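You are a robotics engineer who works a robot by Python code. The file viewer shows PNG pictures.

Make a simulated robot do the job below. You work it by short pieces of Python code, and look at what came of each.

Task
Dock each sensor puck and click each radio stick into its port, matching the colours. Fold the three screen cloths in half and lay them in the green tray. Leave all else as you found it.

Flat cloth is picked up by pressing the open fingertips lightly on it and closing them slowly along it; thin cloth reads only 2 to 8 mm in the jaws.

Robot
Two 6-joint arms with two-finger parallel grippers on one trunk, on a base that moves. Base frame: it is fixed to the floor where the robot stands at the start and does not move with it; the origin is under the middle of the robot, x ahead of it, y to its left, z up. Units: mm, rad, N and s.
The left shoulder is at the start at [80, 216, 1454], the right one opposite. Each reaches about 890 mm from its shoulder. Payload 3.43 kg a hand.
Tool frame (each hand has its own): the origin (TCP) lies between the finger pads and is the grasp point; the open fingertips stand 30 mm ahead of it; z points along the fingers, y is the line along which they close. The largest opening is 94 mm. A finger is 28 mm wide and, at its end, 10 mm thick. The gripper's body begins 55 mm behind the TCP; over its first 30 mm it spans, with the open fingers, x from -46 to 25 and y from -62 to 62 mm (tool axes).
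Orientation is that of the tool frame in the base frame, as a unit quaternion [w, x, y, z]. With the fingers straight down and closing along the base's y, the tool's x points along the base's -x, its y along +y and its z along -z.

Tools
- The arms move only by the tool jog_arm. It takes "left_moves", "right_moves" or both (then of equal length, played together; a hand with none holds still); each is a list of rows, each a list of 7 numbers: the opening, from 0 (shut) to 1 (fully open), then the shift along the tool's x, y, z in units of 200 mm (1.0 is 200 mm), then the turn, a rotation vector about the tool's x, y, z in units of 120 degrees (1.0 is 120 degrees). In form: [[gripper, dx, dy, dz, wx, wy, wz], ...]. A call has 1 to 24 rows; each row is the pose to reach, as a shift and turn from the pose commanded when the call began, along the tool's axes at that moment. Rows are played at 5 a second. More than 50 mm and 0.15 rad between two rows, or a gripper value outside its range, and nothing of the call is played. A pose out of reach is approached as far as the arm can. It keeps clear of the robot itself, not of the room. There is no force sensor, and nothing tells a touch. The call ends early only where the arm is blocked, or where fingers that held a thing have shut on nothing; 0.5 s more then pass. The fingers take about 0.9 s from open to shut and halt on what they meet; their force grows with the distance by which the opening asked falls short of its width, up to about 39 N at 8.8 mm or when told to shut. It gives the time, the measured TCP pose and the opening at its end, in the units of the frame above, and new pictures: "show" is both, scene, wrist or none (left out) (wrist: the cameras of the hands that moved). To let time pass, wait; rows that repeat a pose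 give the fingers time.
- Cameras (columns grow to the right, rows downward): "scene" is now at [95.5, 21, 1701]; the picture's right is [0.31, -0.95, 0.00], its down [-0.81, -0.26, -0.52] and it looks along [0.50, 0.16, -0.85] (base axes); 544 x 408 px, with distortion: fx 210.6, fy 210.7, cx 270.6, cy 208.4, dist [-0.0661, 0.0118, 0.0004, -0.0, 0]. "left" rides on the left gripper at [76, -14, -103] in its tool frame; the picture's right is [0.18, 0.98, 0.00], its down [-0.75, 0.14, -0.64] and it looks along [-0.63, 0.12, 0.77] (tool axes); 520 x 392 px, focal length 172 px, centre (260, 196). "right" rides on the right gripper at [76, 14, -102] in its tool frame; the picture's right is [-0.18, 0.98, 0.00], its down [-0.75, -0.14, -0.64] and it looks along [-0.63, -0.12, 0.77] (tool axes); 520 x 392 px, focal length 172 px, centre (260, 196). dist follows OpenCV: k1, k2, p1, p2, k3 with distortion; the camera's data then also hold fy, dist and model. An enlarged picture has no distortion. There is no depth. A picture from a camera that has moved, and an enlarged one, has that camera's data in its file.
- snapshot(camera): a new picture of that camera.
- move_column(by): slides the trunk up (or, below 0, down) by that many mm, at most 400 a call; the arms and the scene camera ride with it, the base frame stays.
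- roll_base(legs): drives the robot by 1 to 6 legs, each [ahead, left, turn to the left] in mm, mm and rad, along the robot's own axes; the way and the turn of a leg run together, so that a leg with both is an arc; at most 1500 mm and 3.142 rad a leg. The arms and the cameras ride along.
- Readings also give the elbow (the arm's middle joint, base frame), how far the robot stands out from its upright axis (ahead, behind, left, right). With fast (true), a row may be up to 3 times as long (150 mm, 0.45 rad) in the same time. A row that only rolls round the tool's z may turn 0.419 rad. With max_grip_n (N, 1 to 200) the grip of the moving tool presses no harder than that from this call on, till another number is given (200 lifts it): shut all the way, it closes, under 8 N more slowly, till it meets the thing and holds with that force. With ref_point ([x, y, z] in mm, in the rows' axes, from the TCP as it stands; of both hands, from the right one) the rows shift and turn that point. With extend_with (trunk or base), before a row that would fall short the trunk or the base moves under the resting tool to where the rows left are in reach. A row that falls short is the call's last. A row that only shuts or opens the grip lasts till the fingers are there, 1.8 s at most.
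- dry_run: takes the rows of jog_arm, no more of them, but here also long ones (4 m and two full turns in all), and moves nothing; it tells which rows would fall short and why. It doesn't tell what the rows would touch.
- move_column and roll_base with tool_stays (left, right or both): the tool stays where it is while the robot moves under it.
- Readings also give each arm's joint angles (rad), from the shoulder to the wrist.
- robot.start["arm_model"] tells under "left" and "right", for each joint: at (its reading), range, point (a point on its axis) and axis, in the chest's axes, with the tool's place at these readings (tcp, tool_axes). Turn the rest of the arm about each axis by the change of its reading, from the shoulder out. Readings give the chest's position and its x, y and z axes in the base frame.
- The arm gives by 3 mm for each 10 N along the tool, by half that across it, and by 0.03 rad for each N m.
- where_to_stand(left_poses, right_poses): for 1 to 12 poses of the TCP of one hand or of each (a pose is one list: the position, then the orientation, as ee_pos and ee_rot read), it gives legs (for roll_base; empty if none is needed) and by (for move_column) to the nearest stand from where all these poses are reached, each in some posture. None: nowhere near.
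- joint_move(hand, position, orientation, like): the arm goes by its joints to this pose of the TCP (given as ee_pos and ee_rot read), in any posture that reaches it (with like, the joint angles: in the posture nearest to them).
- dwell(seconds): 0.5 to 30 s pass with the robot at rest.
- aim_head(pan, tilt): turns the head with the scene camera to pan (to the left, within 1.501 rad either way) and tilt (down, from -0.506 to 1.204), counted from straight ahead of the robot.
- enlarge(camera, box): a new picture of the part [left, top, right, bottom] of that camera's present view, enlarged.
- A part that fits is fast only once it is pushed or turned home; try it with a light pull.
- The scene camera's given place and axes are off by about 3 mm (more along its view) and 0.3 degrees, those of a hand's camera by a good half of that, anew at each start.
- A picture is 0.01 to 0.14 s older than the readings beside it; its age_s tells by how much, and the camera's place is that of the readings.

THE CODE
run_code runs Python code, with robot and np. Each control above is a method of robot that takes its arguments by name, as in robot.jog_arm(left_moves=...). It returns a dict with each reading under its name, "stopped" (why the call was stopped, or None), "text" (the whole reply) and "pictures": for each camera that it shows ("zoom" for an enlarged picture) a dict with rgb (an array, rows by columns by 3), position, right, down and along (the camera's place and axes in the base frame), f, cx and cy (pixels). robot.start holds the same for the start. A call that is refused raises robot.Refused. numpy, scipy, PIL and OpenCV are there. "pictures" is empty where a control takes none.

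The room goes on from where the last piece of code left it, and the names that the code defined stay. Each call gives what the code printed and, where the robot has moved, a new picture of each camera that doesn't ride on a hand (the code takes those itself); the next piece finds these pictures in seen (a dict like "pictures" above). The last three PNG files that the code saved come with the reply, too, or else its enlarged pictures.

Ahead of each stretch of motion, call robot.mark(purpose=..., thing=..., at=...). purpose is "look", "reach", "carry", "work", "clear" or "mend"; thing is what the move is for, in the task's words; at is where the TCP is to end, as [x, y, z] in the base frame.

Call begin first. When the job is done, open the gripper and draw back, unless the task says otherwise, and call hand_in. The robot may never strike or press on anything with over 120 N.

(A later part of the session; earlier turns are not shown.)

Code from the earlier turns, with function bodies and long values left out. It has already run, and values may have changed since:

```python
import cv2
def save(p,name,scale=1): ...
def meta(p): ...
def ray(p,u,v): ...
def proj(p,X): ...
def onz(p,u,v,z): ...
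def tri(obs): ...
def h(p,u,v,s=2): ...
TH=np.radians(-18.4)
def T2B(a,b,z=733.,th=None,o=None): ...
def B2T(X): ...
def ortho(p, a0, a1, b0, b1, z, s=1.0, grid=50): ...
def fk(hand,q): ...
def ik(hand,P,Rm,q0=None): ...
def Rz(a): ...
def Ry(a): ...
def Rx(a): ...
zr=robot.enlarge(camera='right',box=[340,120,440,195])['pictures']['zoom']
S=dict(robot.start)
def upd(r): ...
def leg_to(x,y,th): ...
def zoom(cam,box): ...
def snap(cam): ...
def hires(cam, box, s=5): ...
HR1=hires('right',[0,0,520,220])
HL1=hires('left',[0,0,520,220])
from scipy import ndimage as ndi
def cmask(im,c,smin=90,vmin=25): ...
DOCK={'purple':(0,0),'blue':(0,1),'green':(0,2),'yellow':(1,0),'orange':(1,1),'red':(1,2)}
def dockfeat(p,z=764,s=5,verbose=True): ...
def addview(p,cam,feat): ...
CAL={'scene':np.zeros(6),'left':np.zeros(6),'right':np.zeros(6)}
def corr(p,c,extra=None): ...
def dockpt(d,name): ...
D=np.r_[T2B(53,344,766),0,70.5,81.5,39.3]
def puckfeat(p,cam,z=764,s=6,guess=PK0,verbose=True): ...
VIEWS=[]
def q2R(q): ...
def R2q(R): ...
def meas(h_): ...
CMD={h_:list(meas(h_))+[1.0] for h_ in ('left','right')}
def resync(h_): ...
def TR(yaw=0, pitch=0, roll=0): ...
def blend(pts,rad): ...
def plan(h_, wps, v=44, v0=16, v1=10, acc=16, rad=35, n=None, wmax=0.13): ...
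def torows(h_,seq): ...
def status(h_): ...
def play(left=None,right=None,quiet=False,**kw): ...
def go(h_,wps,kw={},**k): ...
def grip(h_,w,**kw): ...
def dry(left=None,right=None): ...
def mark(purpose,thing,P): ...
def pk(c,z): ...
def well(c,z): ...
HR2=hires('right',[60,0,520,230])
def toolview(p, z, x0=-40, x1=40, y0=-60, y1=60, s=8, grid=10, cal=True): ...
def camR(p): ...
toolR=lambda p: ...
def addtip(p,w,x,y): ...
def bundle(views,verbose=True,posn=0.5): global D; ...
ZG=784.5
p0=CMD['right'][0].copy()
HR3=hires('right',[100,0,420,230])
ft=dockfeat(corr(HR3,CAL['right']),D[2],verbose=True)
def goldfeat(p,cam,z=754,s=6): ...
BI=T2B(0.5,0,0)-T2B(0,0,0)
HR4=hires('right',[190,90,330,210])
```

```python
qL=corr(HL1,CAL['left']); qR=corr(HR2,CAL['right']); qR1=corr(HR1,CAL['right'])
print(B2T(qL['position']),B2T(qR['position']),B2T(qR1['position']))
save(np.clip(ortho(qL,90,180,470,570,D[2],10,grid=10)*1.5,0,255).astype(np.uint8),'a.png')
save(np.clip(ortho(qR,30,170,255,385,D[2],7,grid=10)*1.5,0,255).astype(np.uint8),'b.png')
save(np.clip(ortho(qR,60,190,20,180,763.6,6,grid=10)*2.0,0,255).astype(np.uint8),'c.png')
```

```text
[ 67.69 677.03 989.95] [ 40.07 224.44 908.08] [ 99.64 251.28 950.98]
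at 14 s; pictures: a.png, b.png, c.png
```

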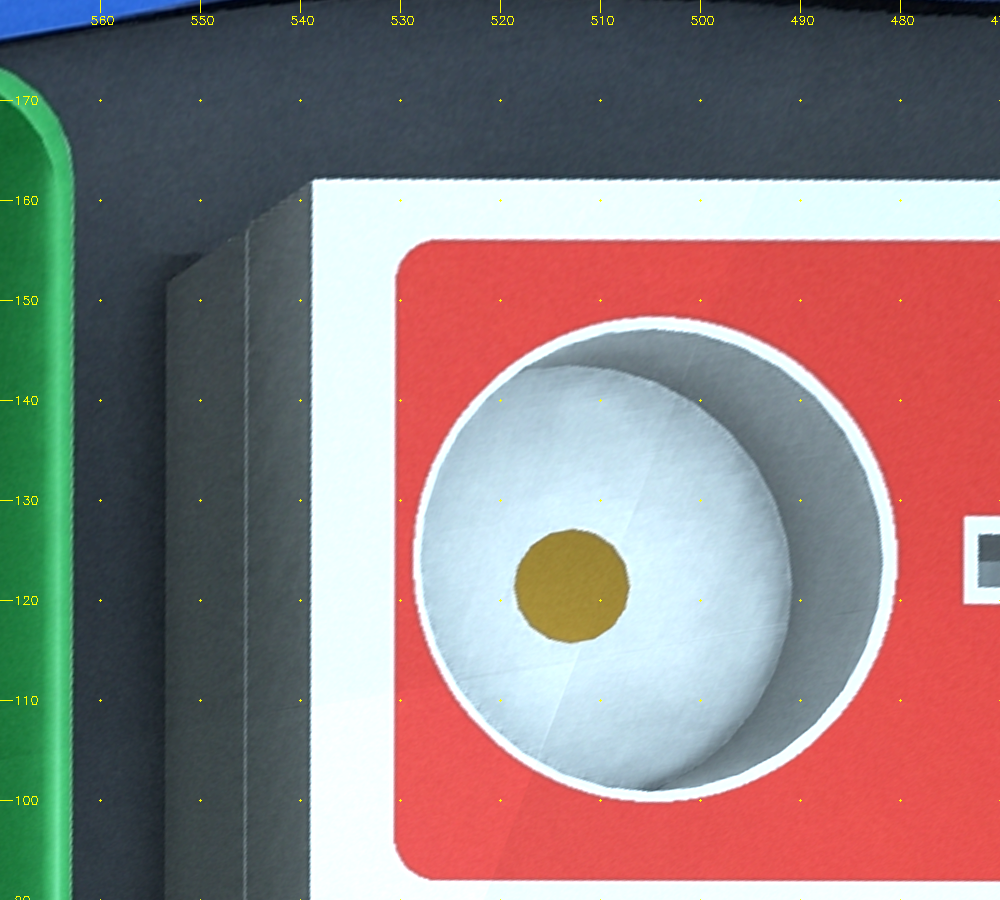

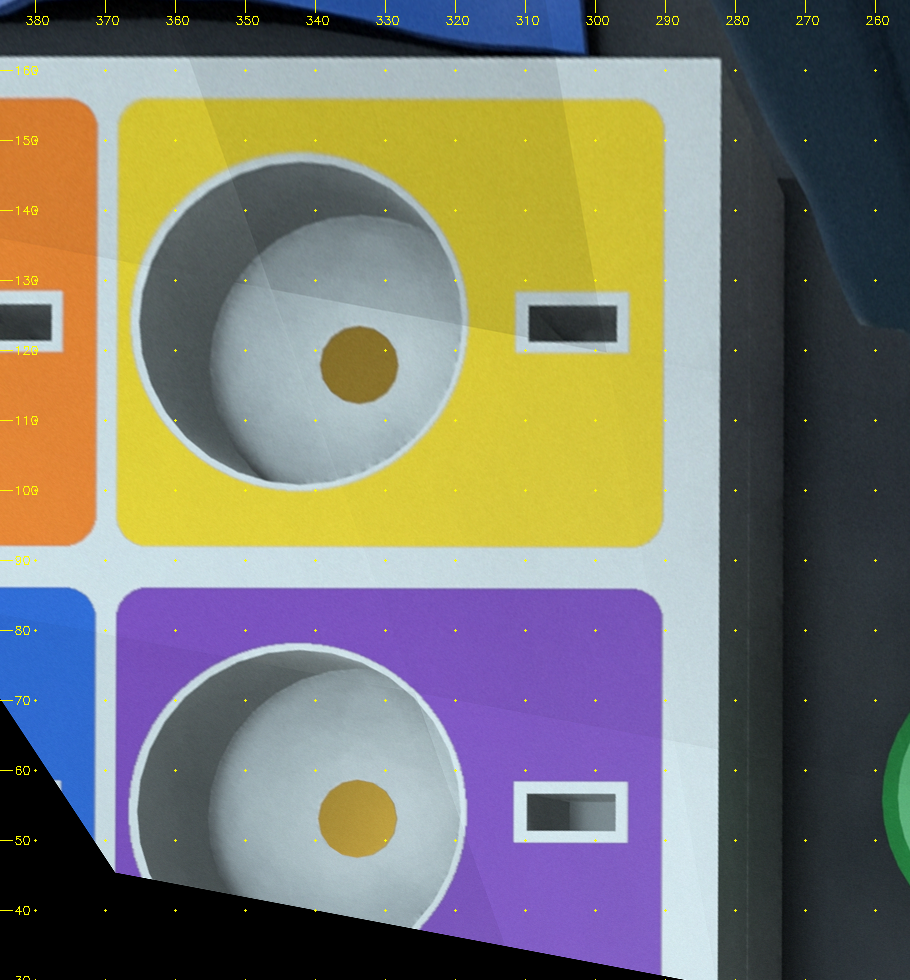

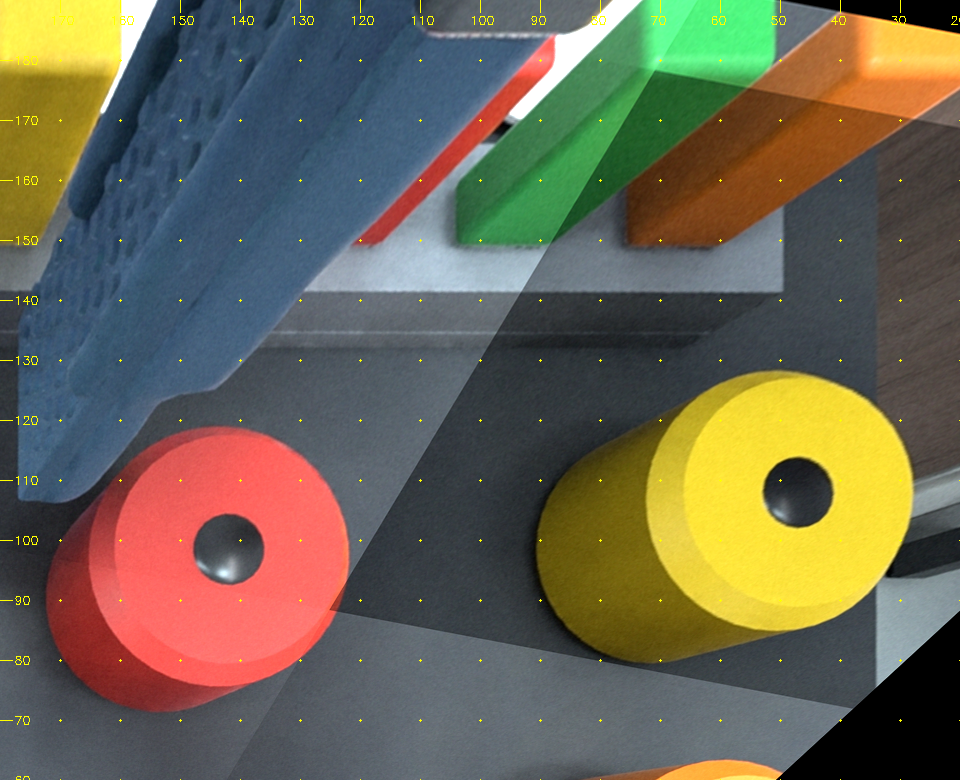

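```python
mark('work','blue sensor puck',well('blue',800))
go('right',[(well('blue',790)+BI,)],v=4,v0=5,v1=4,kw=dict(max_grip_n=200))
HR5=hires('right',[190,90,330,210]); save(toolview(HR5,21),'a.png')
```

```text
right t 14.4 at [ 54.05 423.93 800.7 ] err(table axes) [-0.56  0.31 10.7 ] rot err mrad [-2. -2. -4.] w 42.6
at 14 s; pictures: scene, a.png
```

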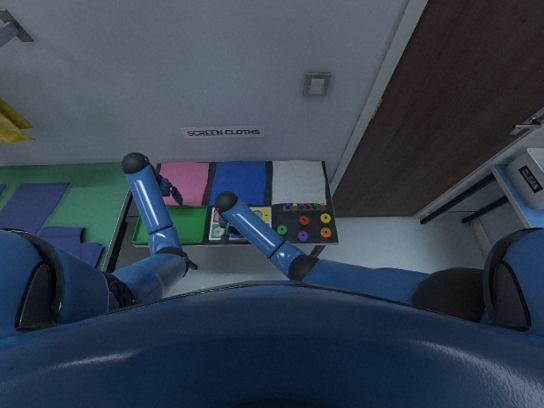

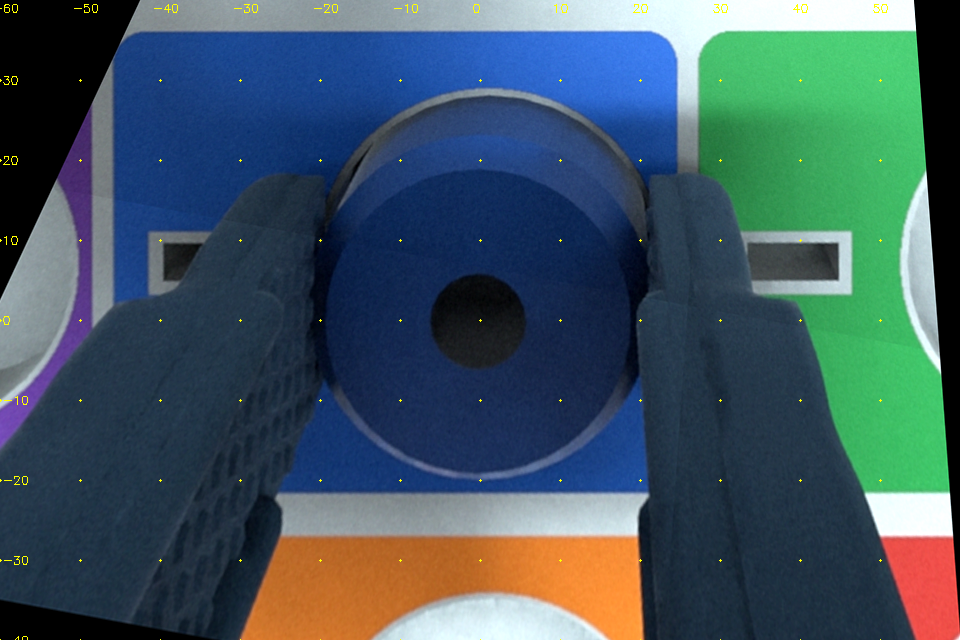

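```python
def hold(h_,g=None,p=None): return (CMD[h_][0] if p is None else p,CMD[h_][1],CMD[h_][2] if g is None else g)
def withcmd(h_,state,fn):
    old=CMD[h_]; CMD[h_]=list(state)
    try: return fn()
    finally: CMD[h_]=old
def release_puck(c):
    mark('clear',c+' sensor puck',well(c,826))
    p=well(c,800.5)+BI
    play(right=[hold('right',p=p),hold('right',g=54/94,p=p)],quiet=True)
def reach_puck(c,ztr=828):
    mark('reach',c+' sensor puck',pk(c,ZG))
    p0=CMD['right'][0]
    go('right',[(np.r_[p0[:2],ztr],),(pk(c,ztr)+BI,),(pk(c,ZG)+BI,)],rad=20,v1=7)
    grip('right',0)
def carry_puck(c):
    mark('carry',c+' sensor puck',well(c,800.5))
    p0=CMD['right'][0]
    go('right',[(np.r_[p0[:2],841],),(well(c,841)+BI,),(well(c,816)+BI,)],rad=[28,18])
    p=hires('right',[190,90,330,210]); return p
def heldpuck(p,z=21,s=6):
    im=cv2.GaussianBlur(toolview(p,z,-12,12,-12,12,s,grid=0),(0,0),1.0); ch=im.max(2).astype(int)-im.min(2)
    thr=0.5*(np.percentile(ch,80)+np.percentile(ch,5)); lab,n=ndi.label(ch<thr); k=np.argmax(np.bincount(lab.ravel())[1:])+1
    ys,xs=np.nonzero(ndi.binary_fill_holes(lab==k)); return np.array([12-(ys.mean()+.5)/s,-12+(xs.mean()+.5)/s,len(ys)/s/s])
print('blue in hand',heldpuck(HR3),heldpuck(HR5))
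release_puck('blue'); reach_puck('green')
HG=hires('right',[190,0,520,210]); save(HG,'a.png',0.6); print(heldpuck(HG))
q=corr(HG,CAL['right'])
save(ortho(q,0,120,340,500,779.4,7,grid=10),'b.png')
```

```text
blue in hand [ -0.31  -0.03 112.47] [ -0.27  -0.2  111.94]
right t 17.4 at [ 56.18 238.21 784.6 ] err(table axes) [-0.68 -0.12  0.1 ] rot err mrad [-2. -2. -4.] w 54.3
right t 18.5 at [ 56.5  238.21 784.2 ] err(table axes) [-0.36 -0.12 -0.3 ] rot err mrad [-4. -3. -4.] w 42.6
[ -0.77  -0.16 117.19]
at 19 s; pictures: scene, a.png, b.png
```

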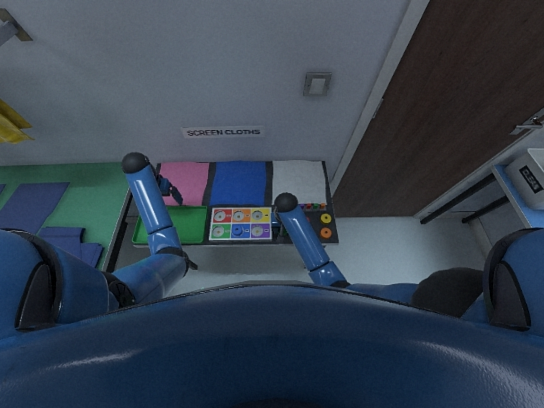

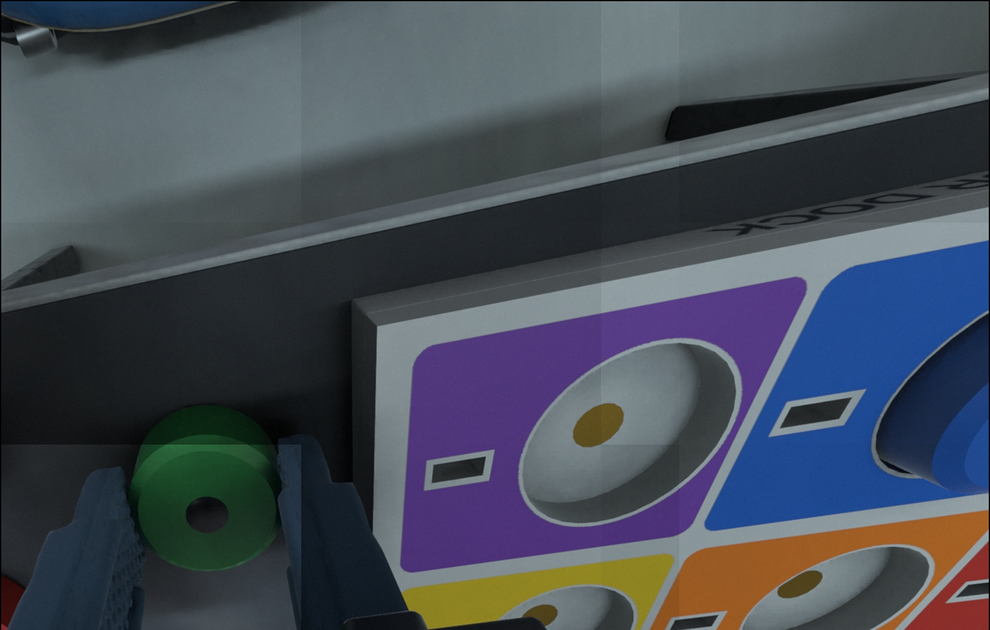

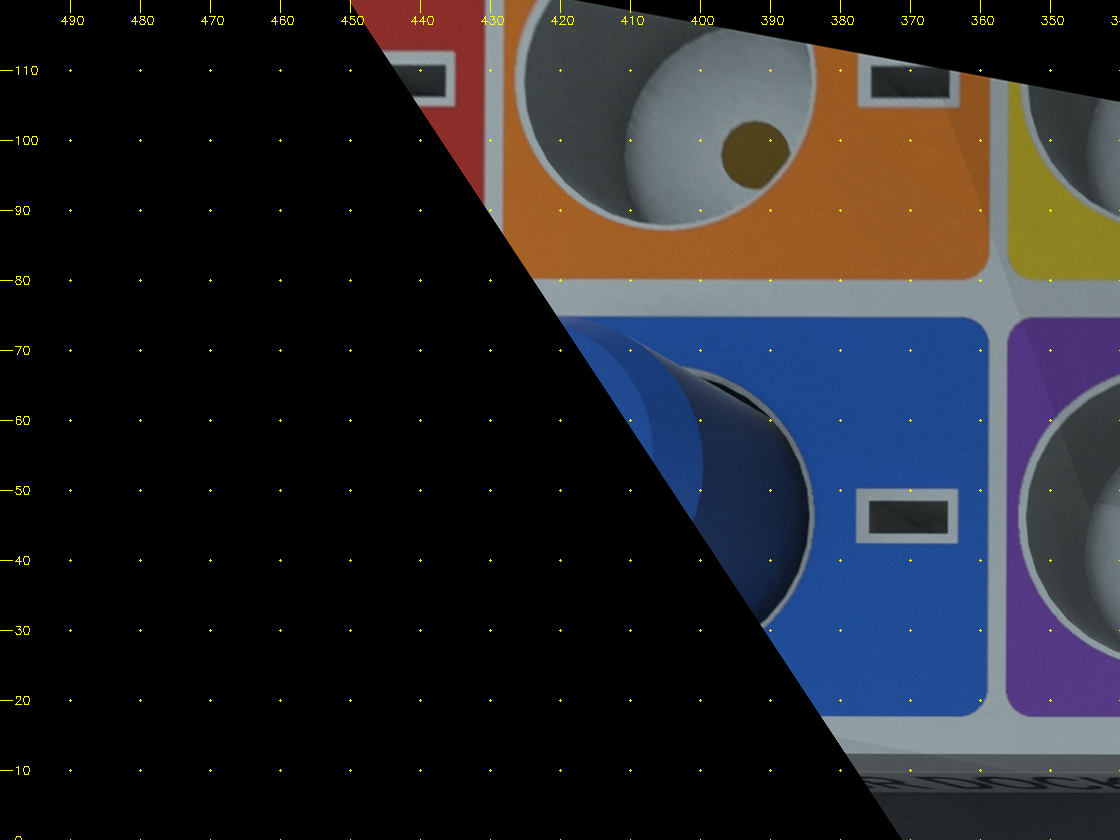

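```python
p=carry_puck('green'); print(heldpuck(p))
HG2=hires('right',[90,40,420,230]); save(HG2,'a.png',0.6)
ft=dockfeat(corr(HG2,CAL['right']),D[2],verbose=True)
for k in ft: print(k,B2T(dockpt(D,k)))
sG=zoom('scene',[200,185,291,253])
g={'blue':(54,423.6)}
o1=puckfeat(HG2,'right',779.5,guess=g); o2=puckfeat(sG,'scene',779.5,guess=g)
print(B2T(corr(HG2,CAL['right'])['position']))
save(np.clip(ortho(corr(HG2,CAL['right']),10,100,380,540,779.4,7,grid=10)*1.5,0,255).astype(np.uint8),'b.png')
```

```text
right t 21.0 at [ 54.1  504.89 816.6 ] err(table axes) [-0.68  0.27  0.6 ] rot err mrad [-2. -2. -4.] w 42.6
[ -0.93  -0.11 114.86]
   port blue 54.3 384.5 size 9.0 16.4 147
   port yellow 124.2 303.3 size 9.4 17.0 154
   port orange 124.4 384.4 size 9.4 16.6 152
port_blue [ 54.02 384.6  766.42]
port_yellow [123.92 303.46 766.42]
port_orange [124.09 384.45 766.42]
   blue 55.4 424.3 108
[-20.63 519.99 918.58]
at 21 s; pictures: scene, a.png, b.png
```

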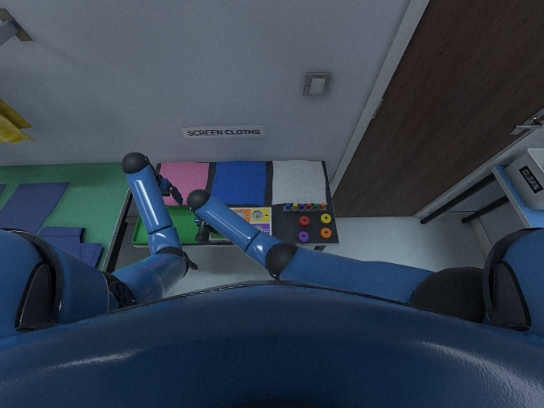

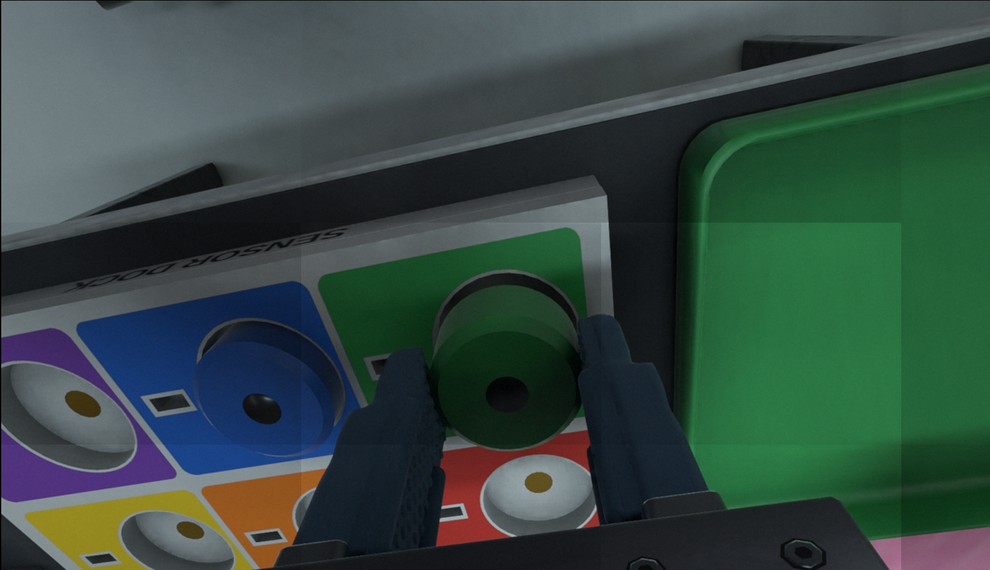

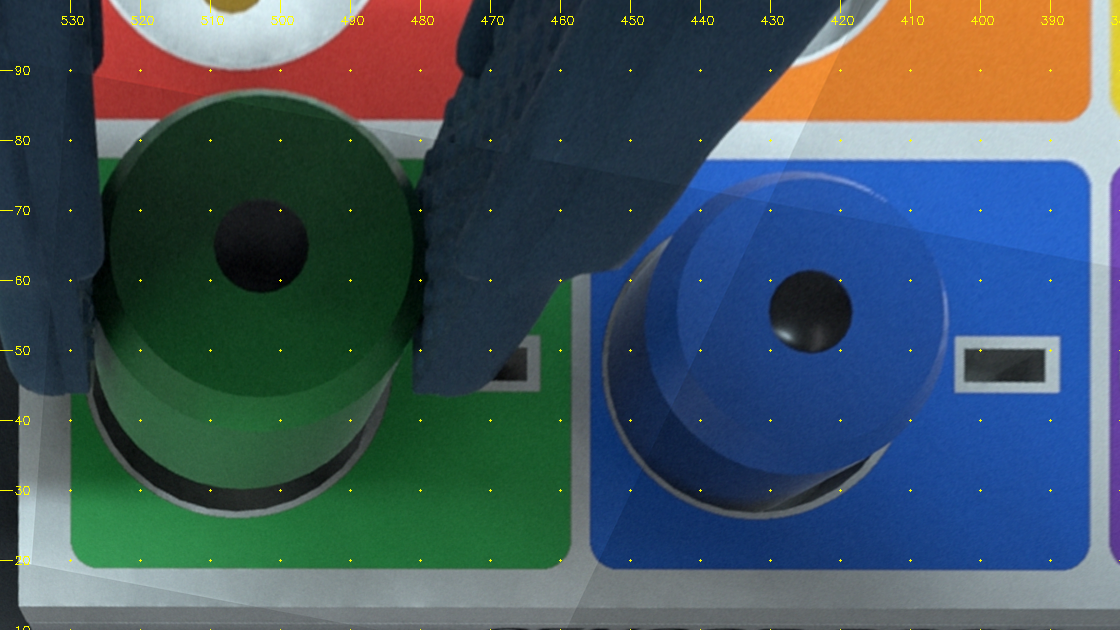

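```python
off=-(T2B(0.9,0.1,0)-T2B(0,0,0))
W=lambda z: well('green',z)+BI+off*0.8
go('right',[(W(799),)],v=9,v0=10,v1=4)
mark('work','green sensor puck',W(800.5))
go('right',[(W(785.5),)],v=6,v0=6,v1=4)
go('right',[(W(803),)],v=9,v0=10,v1=4)
p=hires('right',[190,90,330,210]); print(heldpuck(p)); save(toolview(p,21),'a.png')
```

```text
right t 21.8 at [ 53.43 505.3  800.4 ] err(table axes) [-0.62  0.76  1.4 ] rot err mrad [-4. -3. -4.] w 42.6
right t 22.6 at [ 53.43 505.3  800.2 ] err(table axes) [-0.62  0.76 14.7 ] rot err mrad [ 1. -6. -4.] w 42.6
right t 23.6 at [ 53.18 504.79 803.9 ] err(table axes) [-0.87  0.26  0.9 ] rot err mrad [-4. -3. -4.] w 42.6
[ -1.16  -0.24 115.03]
at 24 s; pictures: scene, a.png
```

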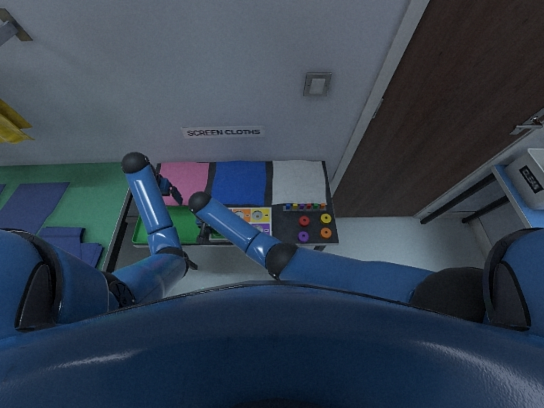

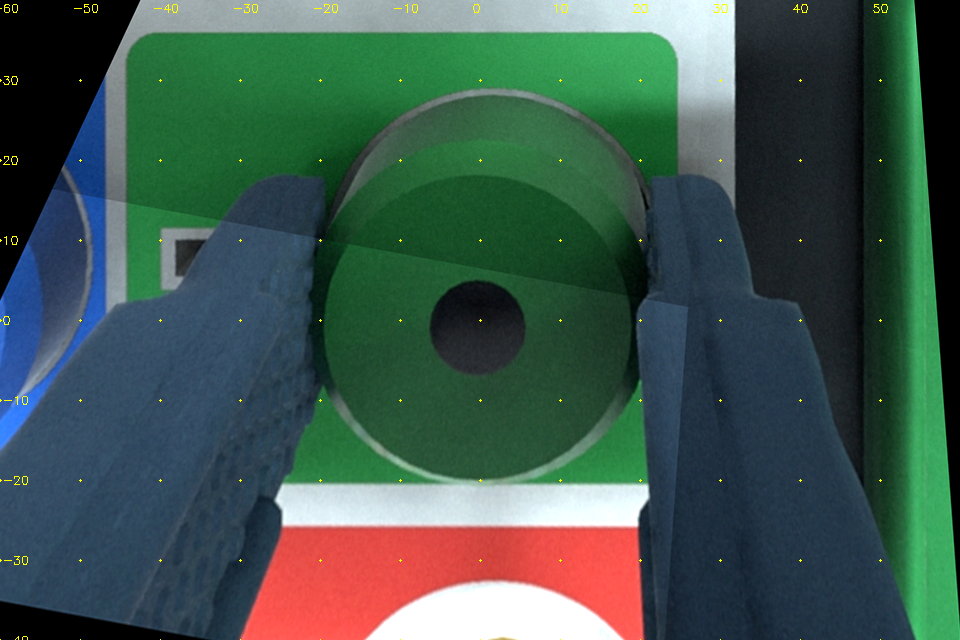

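```python
def tv(a,b,z=0): return Rz(TH)@np.array([a,b,z],float)
mark('carry','green sensor puck',W(800))
go('right',[(W(799),)],v=5,v0=6,v1=4)
def open_puck(c):
    mark('clear',c+' sensor puck',well(c,828)); grip('right',54,quiet=True)
def dock_puck(c):
    hp=heldpuck(hires('right',[230,130,300,200])); print('held',hp)
    o=tv(0.6+hp[0]+0.2,-hp[1]-0.3)
    mark('carry',c+' sensor puck',well(c,800.3))
    p0=CMD['right'][0]
    s1_=plan('right',[(np.r_[p0[:2],842],),(well(c,842)+o,),(well(c,815)+o,)],rad=[28,18],v1=9)
    s2_=[(well(c,z)+o,s1_[-1][1],0.) for z in (813,808,802,798.5)]
    play(right=s1_+s2_)
open_puck('green'); reach_puck('red'); dock_puck('red')
p=hires('right',[160,80,360,210]); save(p,'a.png')
```

```text
right t 24.1 at [ 53.34 504.95 800.1 ] err(table axes) [-0.71  0.42  1.1 ] rot err mrad [-4. -3. -4.] w 42.6
right t 28.0 at [ 98.18 142.37 784.4 ] err(table axes) [-0.41 -0.02 -0.1 ] rot err mrad [ 2.  0. -2.] w 54.3
right t 29.3 at [ 98.72 142.34 784.1 ] err(table axes) [ 0.13 -0.05 -0.4 ] rot err mrad [ 2.  2. -2.] w 42.2
held [ -0.7   -0.1  118.44]
right t 33.1 at [124.21 504.5  800.2 ] err(table axes) [-0.24  0.23  1.7 ] rot err mrad [ 2.  0. -2.] w 42.2
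at 33 s; pictures: scene, a.png
```

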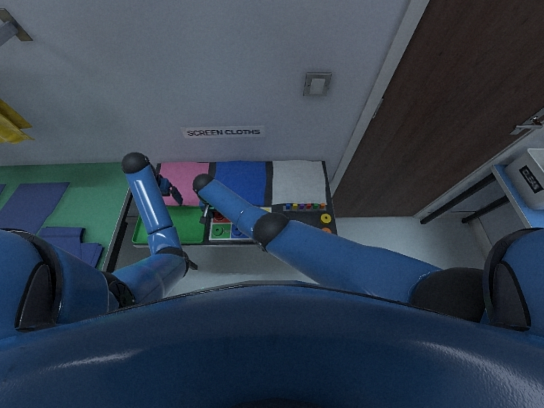

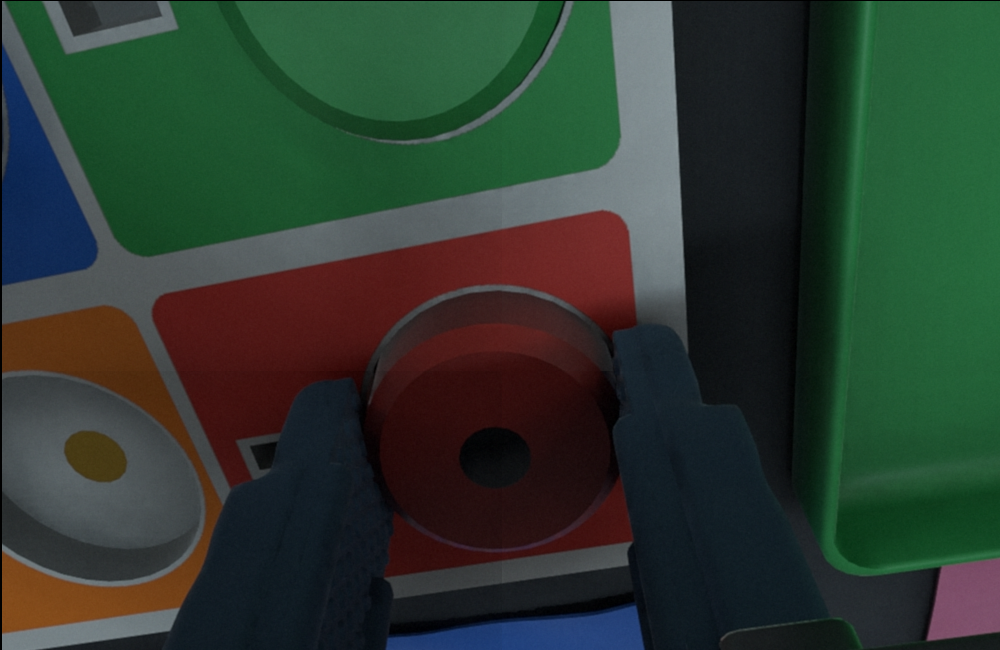

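```python
prev='red'
for c in ('orange','yellow','purple'):
    open_puck(prev); reach_puck(c)
    assert 40<S['right_gripper_width']<45
    dock_puck(c); prev=c
    if not 799.3<S['right_ee_pos'][2]<801.5: print('not seated',c); break
p=hires('right',[100,60,440,220]); save(p,'a.png',0.6)
sP=zoom('scene',[255,180,346,248]); save(sP,'b.png',2)
```

```text
right t 37.3 at [ 41.9   56.52 784.2 ] err(table axes) [ 0.09  0.01 -0.3 ] rot err mrad [ 2.  2. -2.] w 54.3
right t 38.6 at [ 41.65  56.64 784.1 ] err(table axes) [-0.16  0.14 -0.4 ] rot err mrad [ 2.  2. -2.] w 42.2
held [ -1.43  -0.11 115.06]
right t 42.4 at [123.46 423.73 800.1 ] err(table axes) [-0.09  0.45  1.6 ] rot err mrad [ 0.  0. -2.] w 42.2
right t 46.0 at [107.7   47.84 784.  ] err(table axes) [-0.3  -0.14 -0.5 ] rot err mrad [-0.  2. -2.] w 54.3
right t 47.2 at [107.77  47.97 784.5 ] err(table axes) [-0.24 -0.01  0.  ] rot err mrad [-0.  2. -2.] w 42.2
held [ -0.45  -0.29 114.81]
right t 50.5 at [124.39 343.   800.6 ] err(table axes) [0.04 0.53 2.1 ] rot err mrad [-0.  2. -2.] w 42.2
right t 53.7 at [ 28.46 152.37 784.5 ] err(table axes) [-0.58  0.2   0.  ] rot err mrad [-0.  2. -0.] w 54.0
right t 54.8 at [ 28.77 152.37 784.3 ] err(table axes) [-0.26  0.2  -0.2 ] rot err mrad [-1.  4. -0.] w 42.2
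held [ -0.86  -0.16 114.64]
right t 57.7 at [ 53.37 342.98 800.3 ] err(table axes) [-0.51  0.5   1.8 ] rot err mrad [-0.  2. -0.] w 42.2
at 58 s; pictures: scene, a.png, b.png
```

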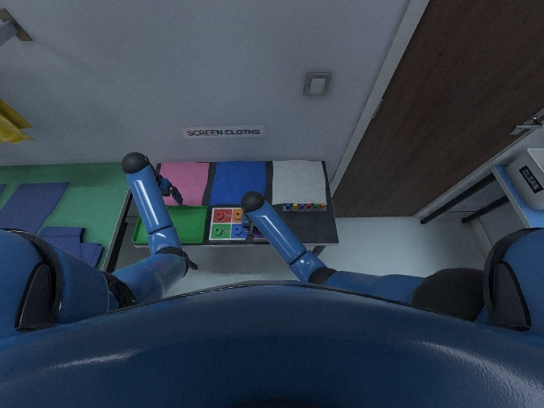

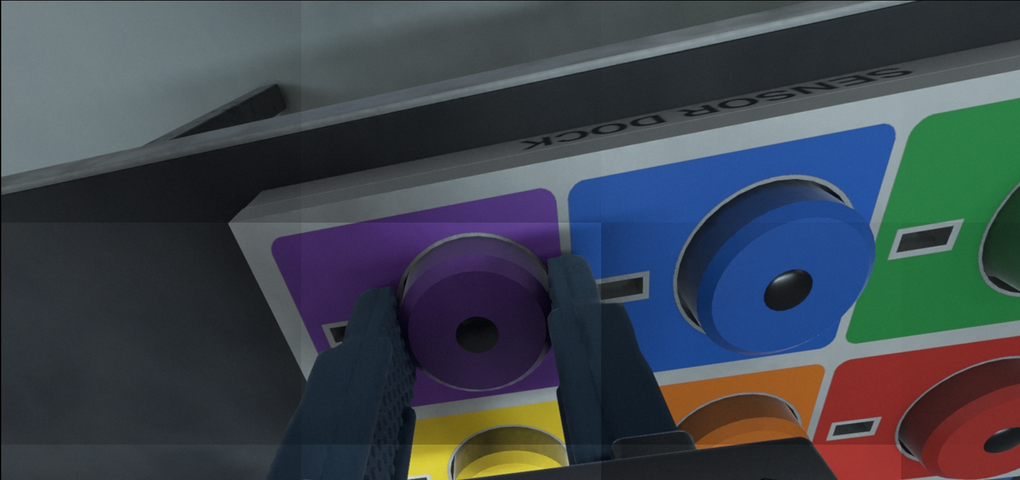

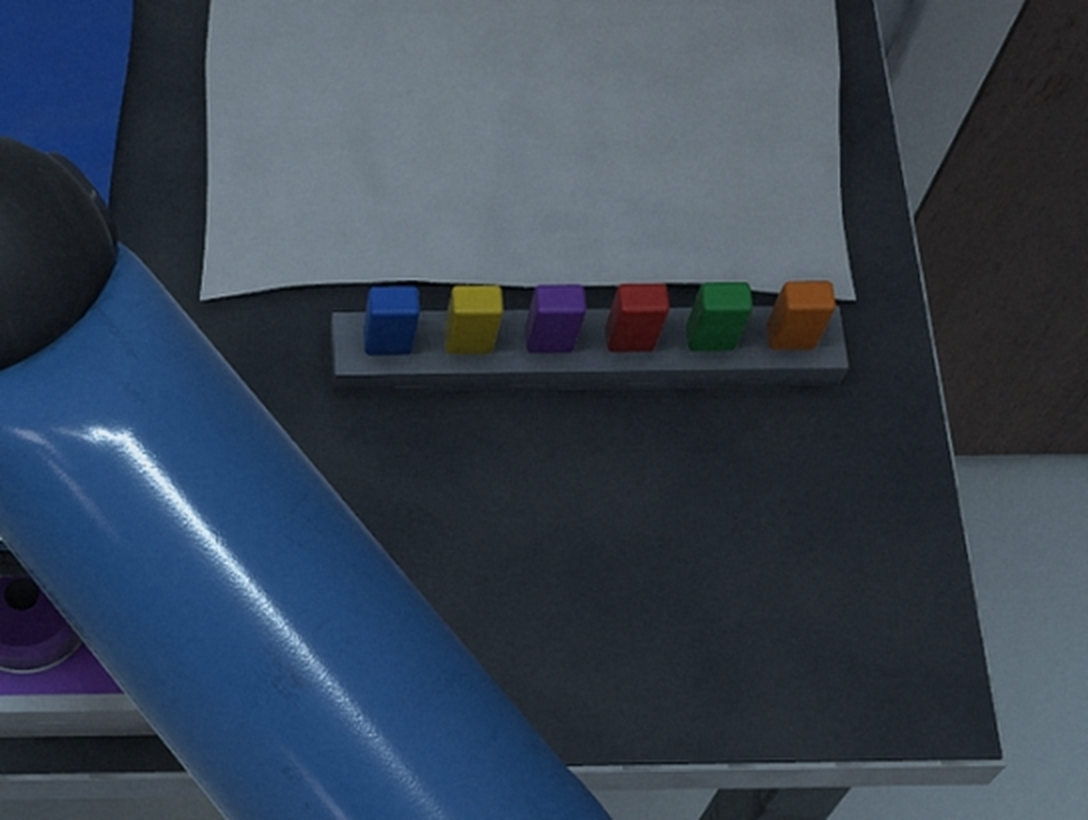

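```python
from scipy.spatial import ConvexHull
STK=['blue','yellow','purple','red','green','orange']
def bright(im,k=1.8): return np.clip(im*k,0,255).astype(np.uint8)
ims=[bright(ortho(corr(p,CAL[c]),140,180,50,230,787.3,6,grid=10)) for p,c in ((HR1,'right'),(HR2,'right'),(sP,'scene'),(zr,'right'))]
save(np.vstack(ims),'a.png')
ims=[bright(ortho(corr(p,CAL[c]),140,180,50,230,755.4,6,grid=10)) for p,c in ((HR1,'right'),(HR2,'right'),(sP,'scene'),(zr,'right'))]
save(np.vstack(ims),'b.png')
```

```text
at 58 s; pictures: a.png, b.png
```

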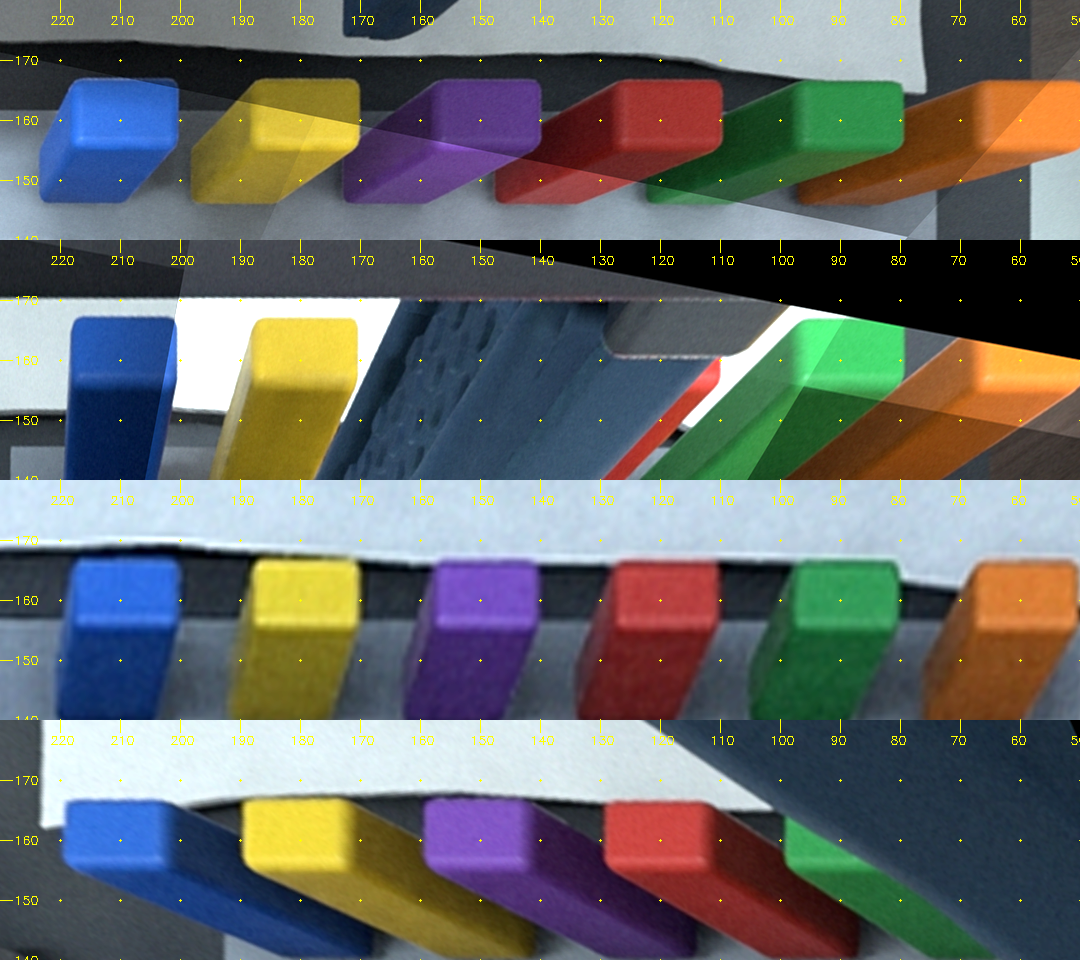

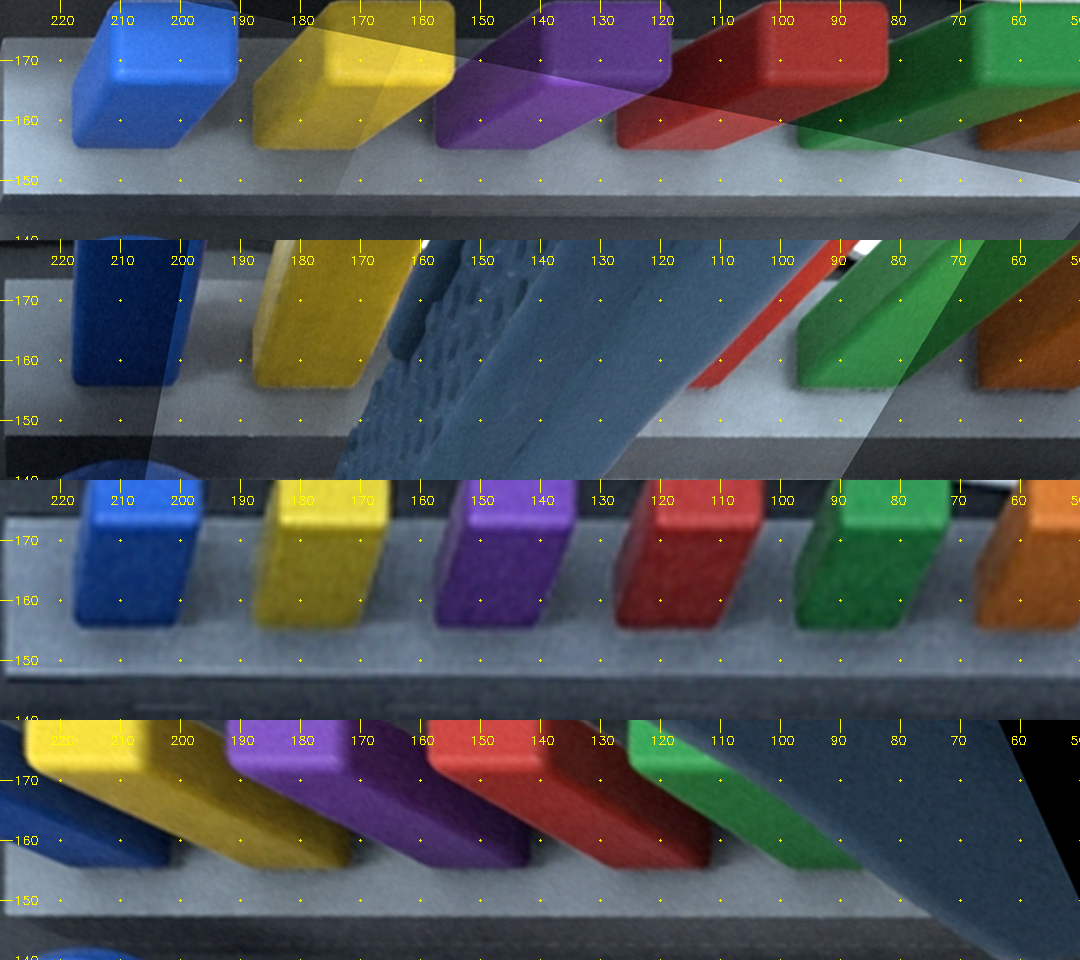

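```python
SB={'blue':209.4,'yellow':179.4,'purple':149.3,'red':119.3,'green':89.2,'orange':59.2}
def stk(c,z): return T2B(161,SB[c],z)
def port(c,z): X=dockpt(D,'port_'+c); X[2]=z; return X
R90=TR(90)
dry(right=[(X,R90,0.3) for c in DOCK for X in (stk(c,801),stk(c,860),port(c,860),port(c,800))])
open_puck('purple')
mark('reach','green radio stick',stk('green',801.3))
p0=CMD['right'][0]
go('right',[(np.r_[p0[:2],836],),(stk('green',838),R90,28/94),(stk('green',823),)],rad=[20,12],wmax=0.145)
HS=hires('right',[120,20,520,220]); save(HS,'a.png',0.55)
q=corr(HS,CAL['right'])
save(bright(ortho(q,135,190,30,230,787.3,5.5,grid=10)),'b.png')
```

```text
every row is in reach
right t 61.6 at [161.17  89.55 822.8 ] err(table axes) [ 0.17  0.35 -0.2 ] rot err mrad [-2.  1.  2.] w 29.3
at 62 s; pictures: scene, a.png, b.png
```

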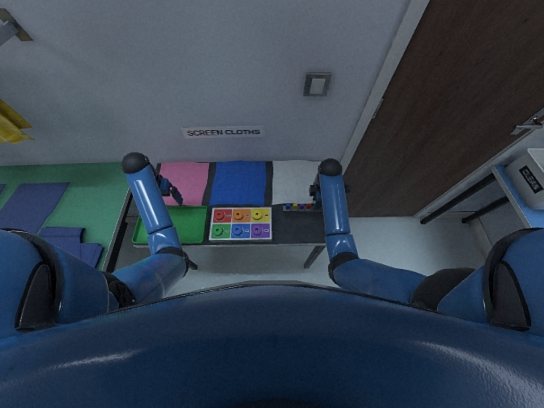

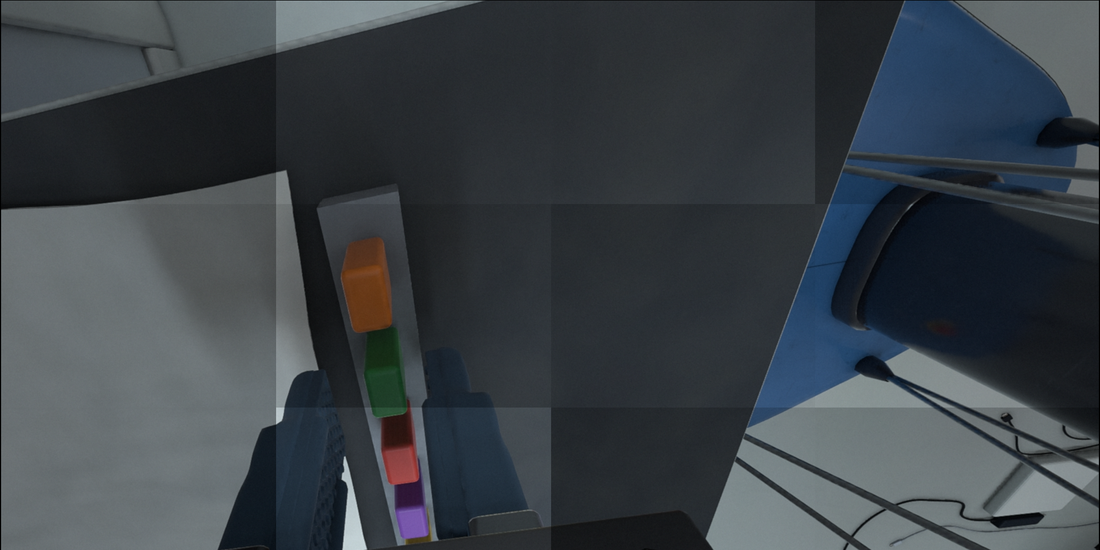

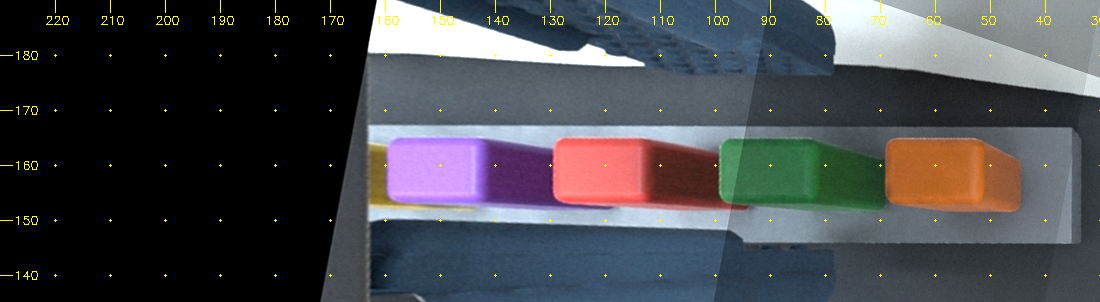

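```python
O90=tv(-2.0,1.2)
B90=tv(-0.15,-0.3)
go('right',[(stk('green',801.3)+O90+B90,)],v=14,v0=12,v1=6)
grip('right',0)
HS1=hires('right',[215,110,320,200]); save(toolview(HS1,14,-30,50,-30,30,10),'a.png')
mark('carry','green radio stick',port('green',812))
p0=CMD['right'][0]
go('right',[(np.r_[p0[:2],822],)],v=12,v0=8,v1=10)
HS2=hires('right',[215,90,320,200]); save(HS2,'b.png',1.5)
```

```text
right t 62.6 at [158.49  90.34 801.3 ] err(table axes) [-0.36  0.24  0.  ] rot err mrad [-2.  1.  0.] w 29.3
right t 63.3 at [159.12  90.34 801.  ] err(table axes) [ 0.27  0.24 -0.3 ] rot err mrad [-3. -0.  0.] w 10.6
right t 64.4 at [158.9   90.38 821.9 ] err(table axes) [ 0.05  0.28 -0.1 ] rot err mrad [-2.  1.  0.] w 10.6
at 64 s; pictures: scene, a.png, b.png
```

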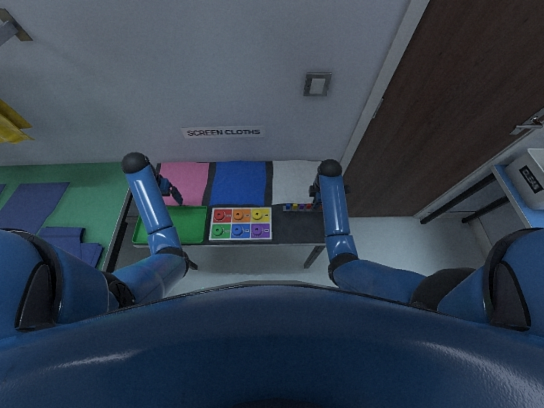

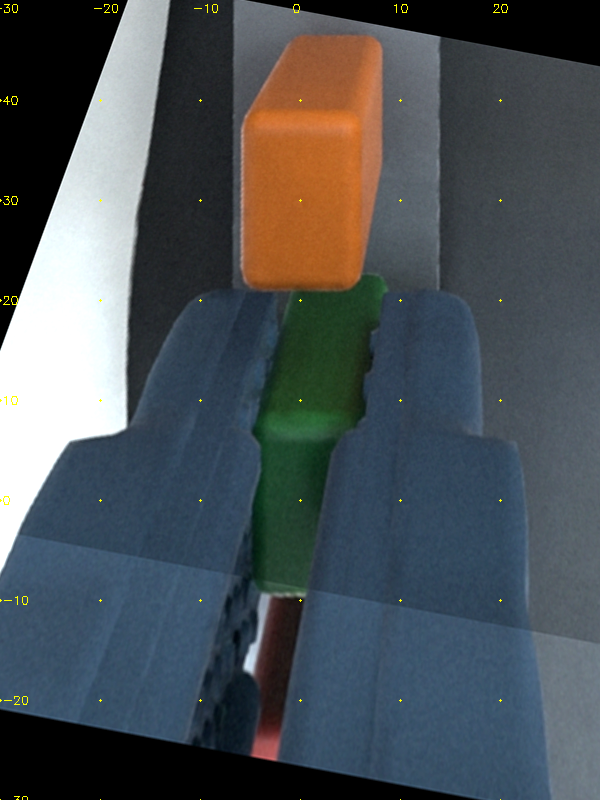

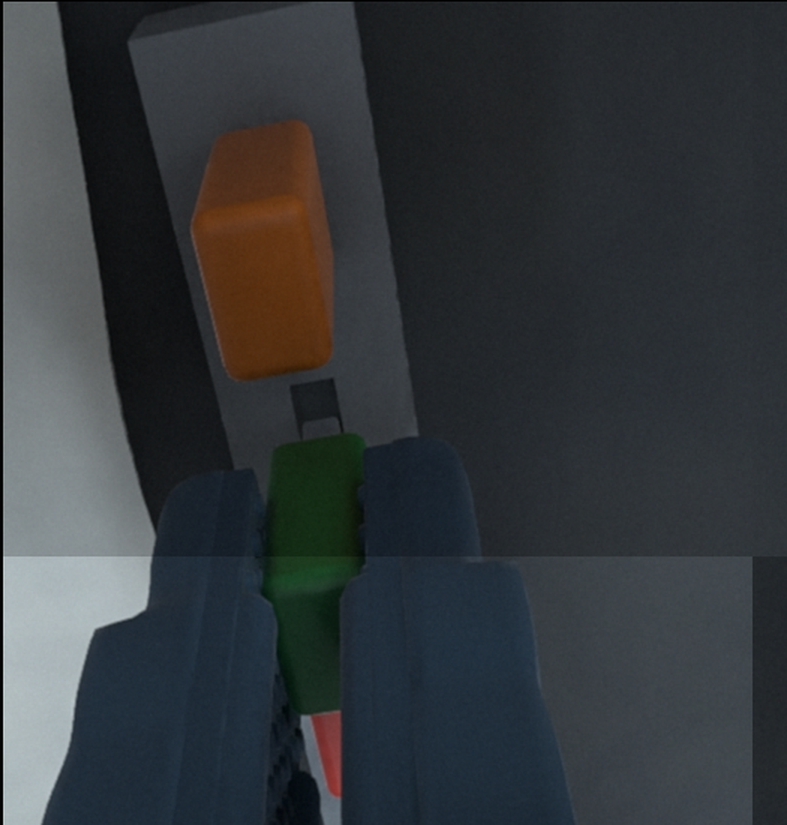

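```python
def tipzoom():
    z=zoom('right',[217,110,304,175]); z['cam']='right'; z['tcp']=np.array(S['right_ee_pos'],float); z['quat']=np.array(S['right_ee_rot'],float); return z
TZ0=tipzoom()
def tiles(p,z):
    im=toolview(p,z,-4,20,-10,10,25,grid=0).astype(float); im=np.clip(im/np.percentile(im,99.5)*255,0,255).astype(np.uint8)
    for x in range(-4,21,2):
        cv2.putText(im,str(x),(2,int((20-x)*25)+4),0,0.4,(255,255,0),1)
        for y in range(-10,11,2): cv2.circle(im,((y+10)*25,(20-x)*25),1,(255,255,0),-1)
    for y in range(-10,11,2): cv2.putText(im,str(y),((y+10)*25-6,12),0,0.4,(255,255,0),1)
    return im
save(np.hstack([tiles(TZ0,821.9-755.4),tiles(TZ0,57.5)]),'a.png')
p0=CMD['right'][0]
go('right',[(np.r_[p0[:2],860],),(port('green',858)+O90+B90,),(port('green',828)+O90+B90,)],rad=[18,18],v1=7)
TZ1=tipzoom(); save(np.hstack([tiles(TZ1,S['right_ee_pos'][2]-D[2]),tiles(TZ1,57.5)]),'b.png')
HS3=hires('right',[110,20,410,200]); save(HS3,'c.png',0.7)
ft=dockfeat(corr(HS3,CAL['right']),D[2],verbose=True)
for k in ft: print(k,B2T(dockpt(D,k)+O90))
```

```text
right t 67.3 at [ 51.26 467.16 828.3 ] err(table axes) [-0.78  0.67  0.3 ] rot err mrad [-2.  1.  0.] w 10.6
   port blue 52.7 385.3 size 9.0 16.4 145
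   port orange 122.7 385.1 size 9.0 16.4 147
   port red 122.9 466.1 size 9.0 16.6 149
port_blue [ 52.02 385.8  766.42]
port_orange [122.09 385.65 766.42]
port_red [122.26 466.65 766.42]
at 67 s; pictures: scene, a.png, b.png, c.png
```

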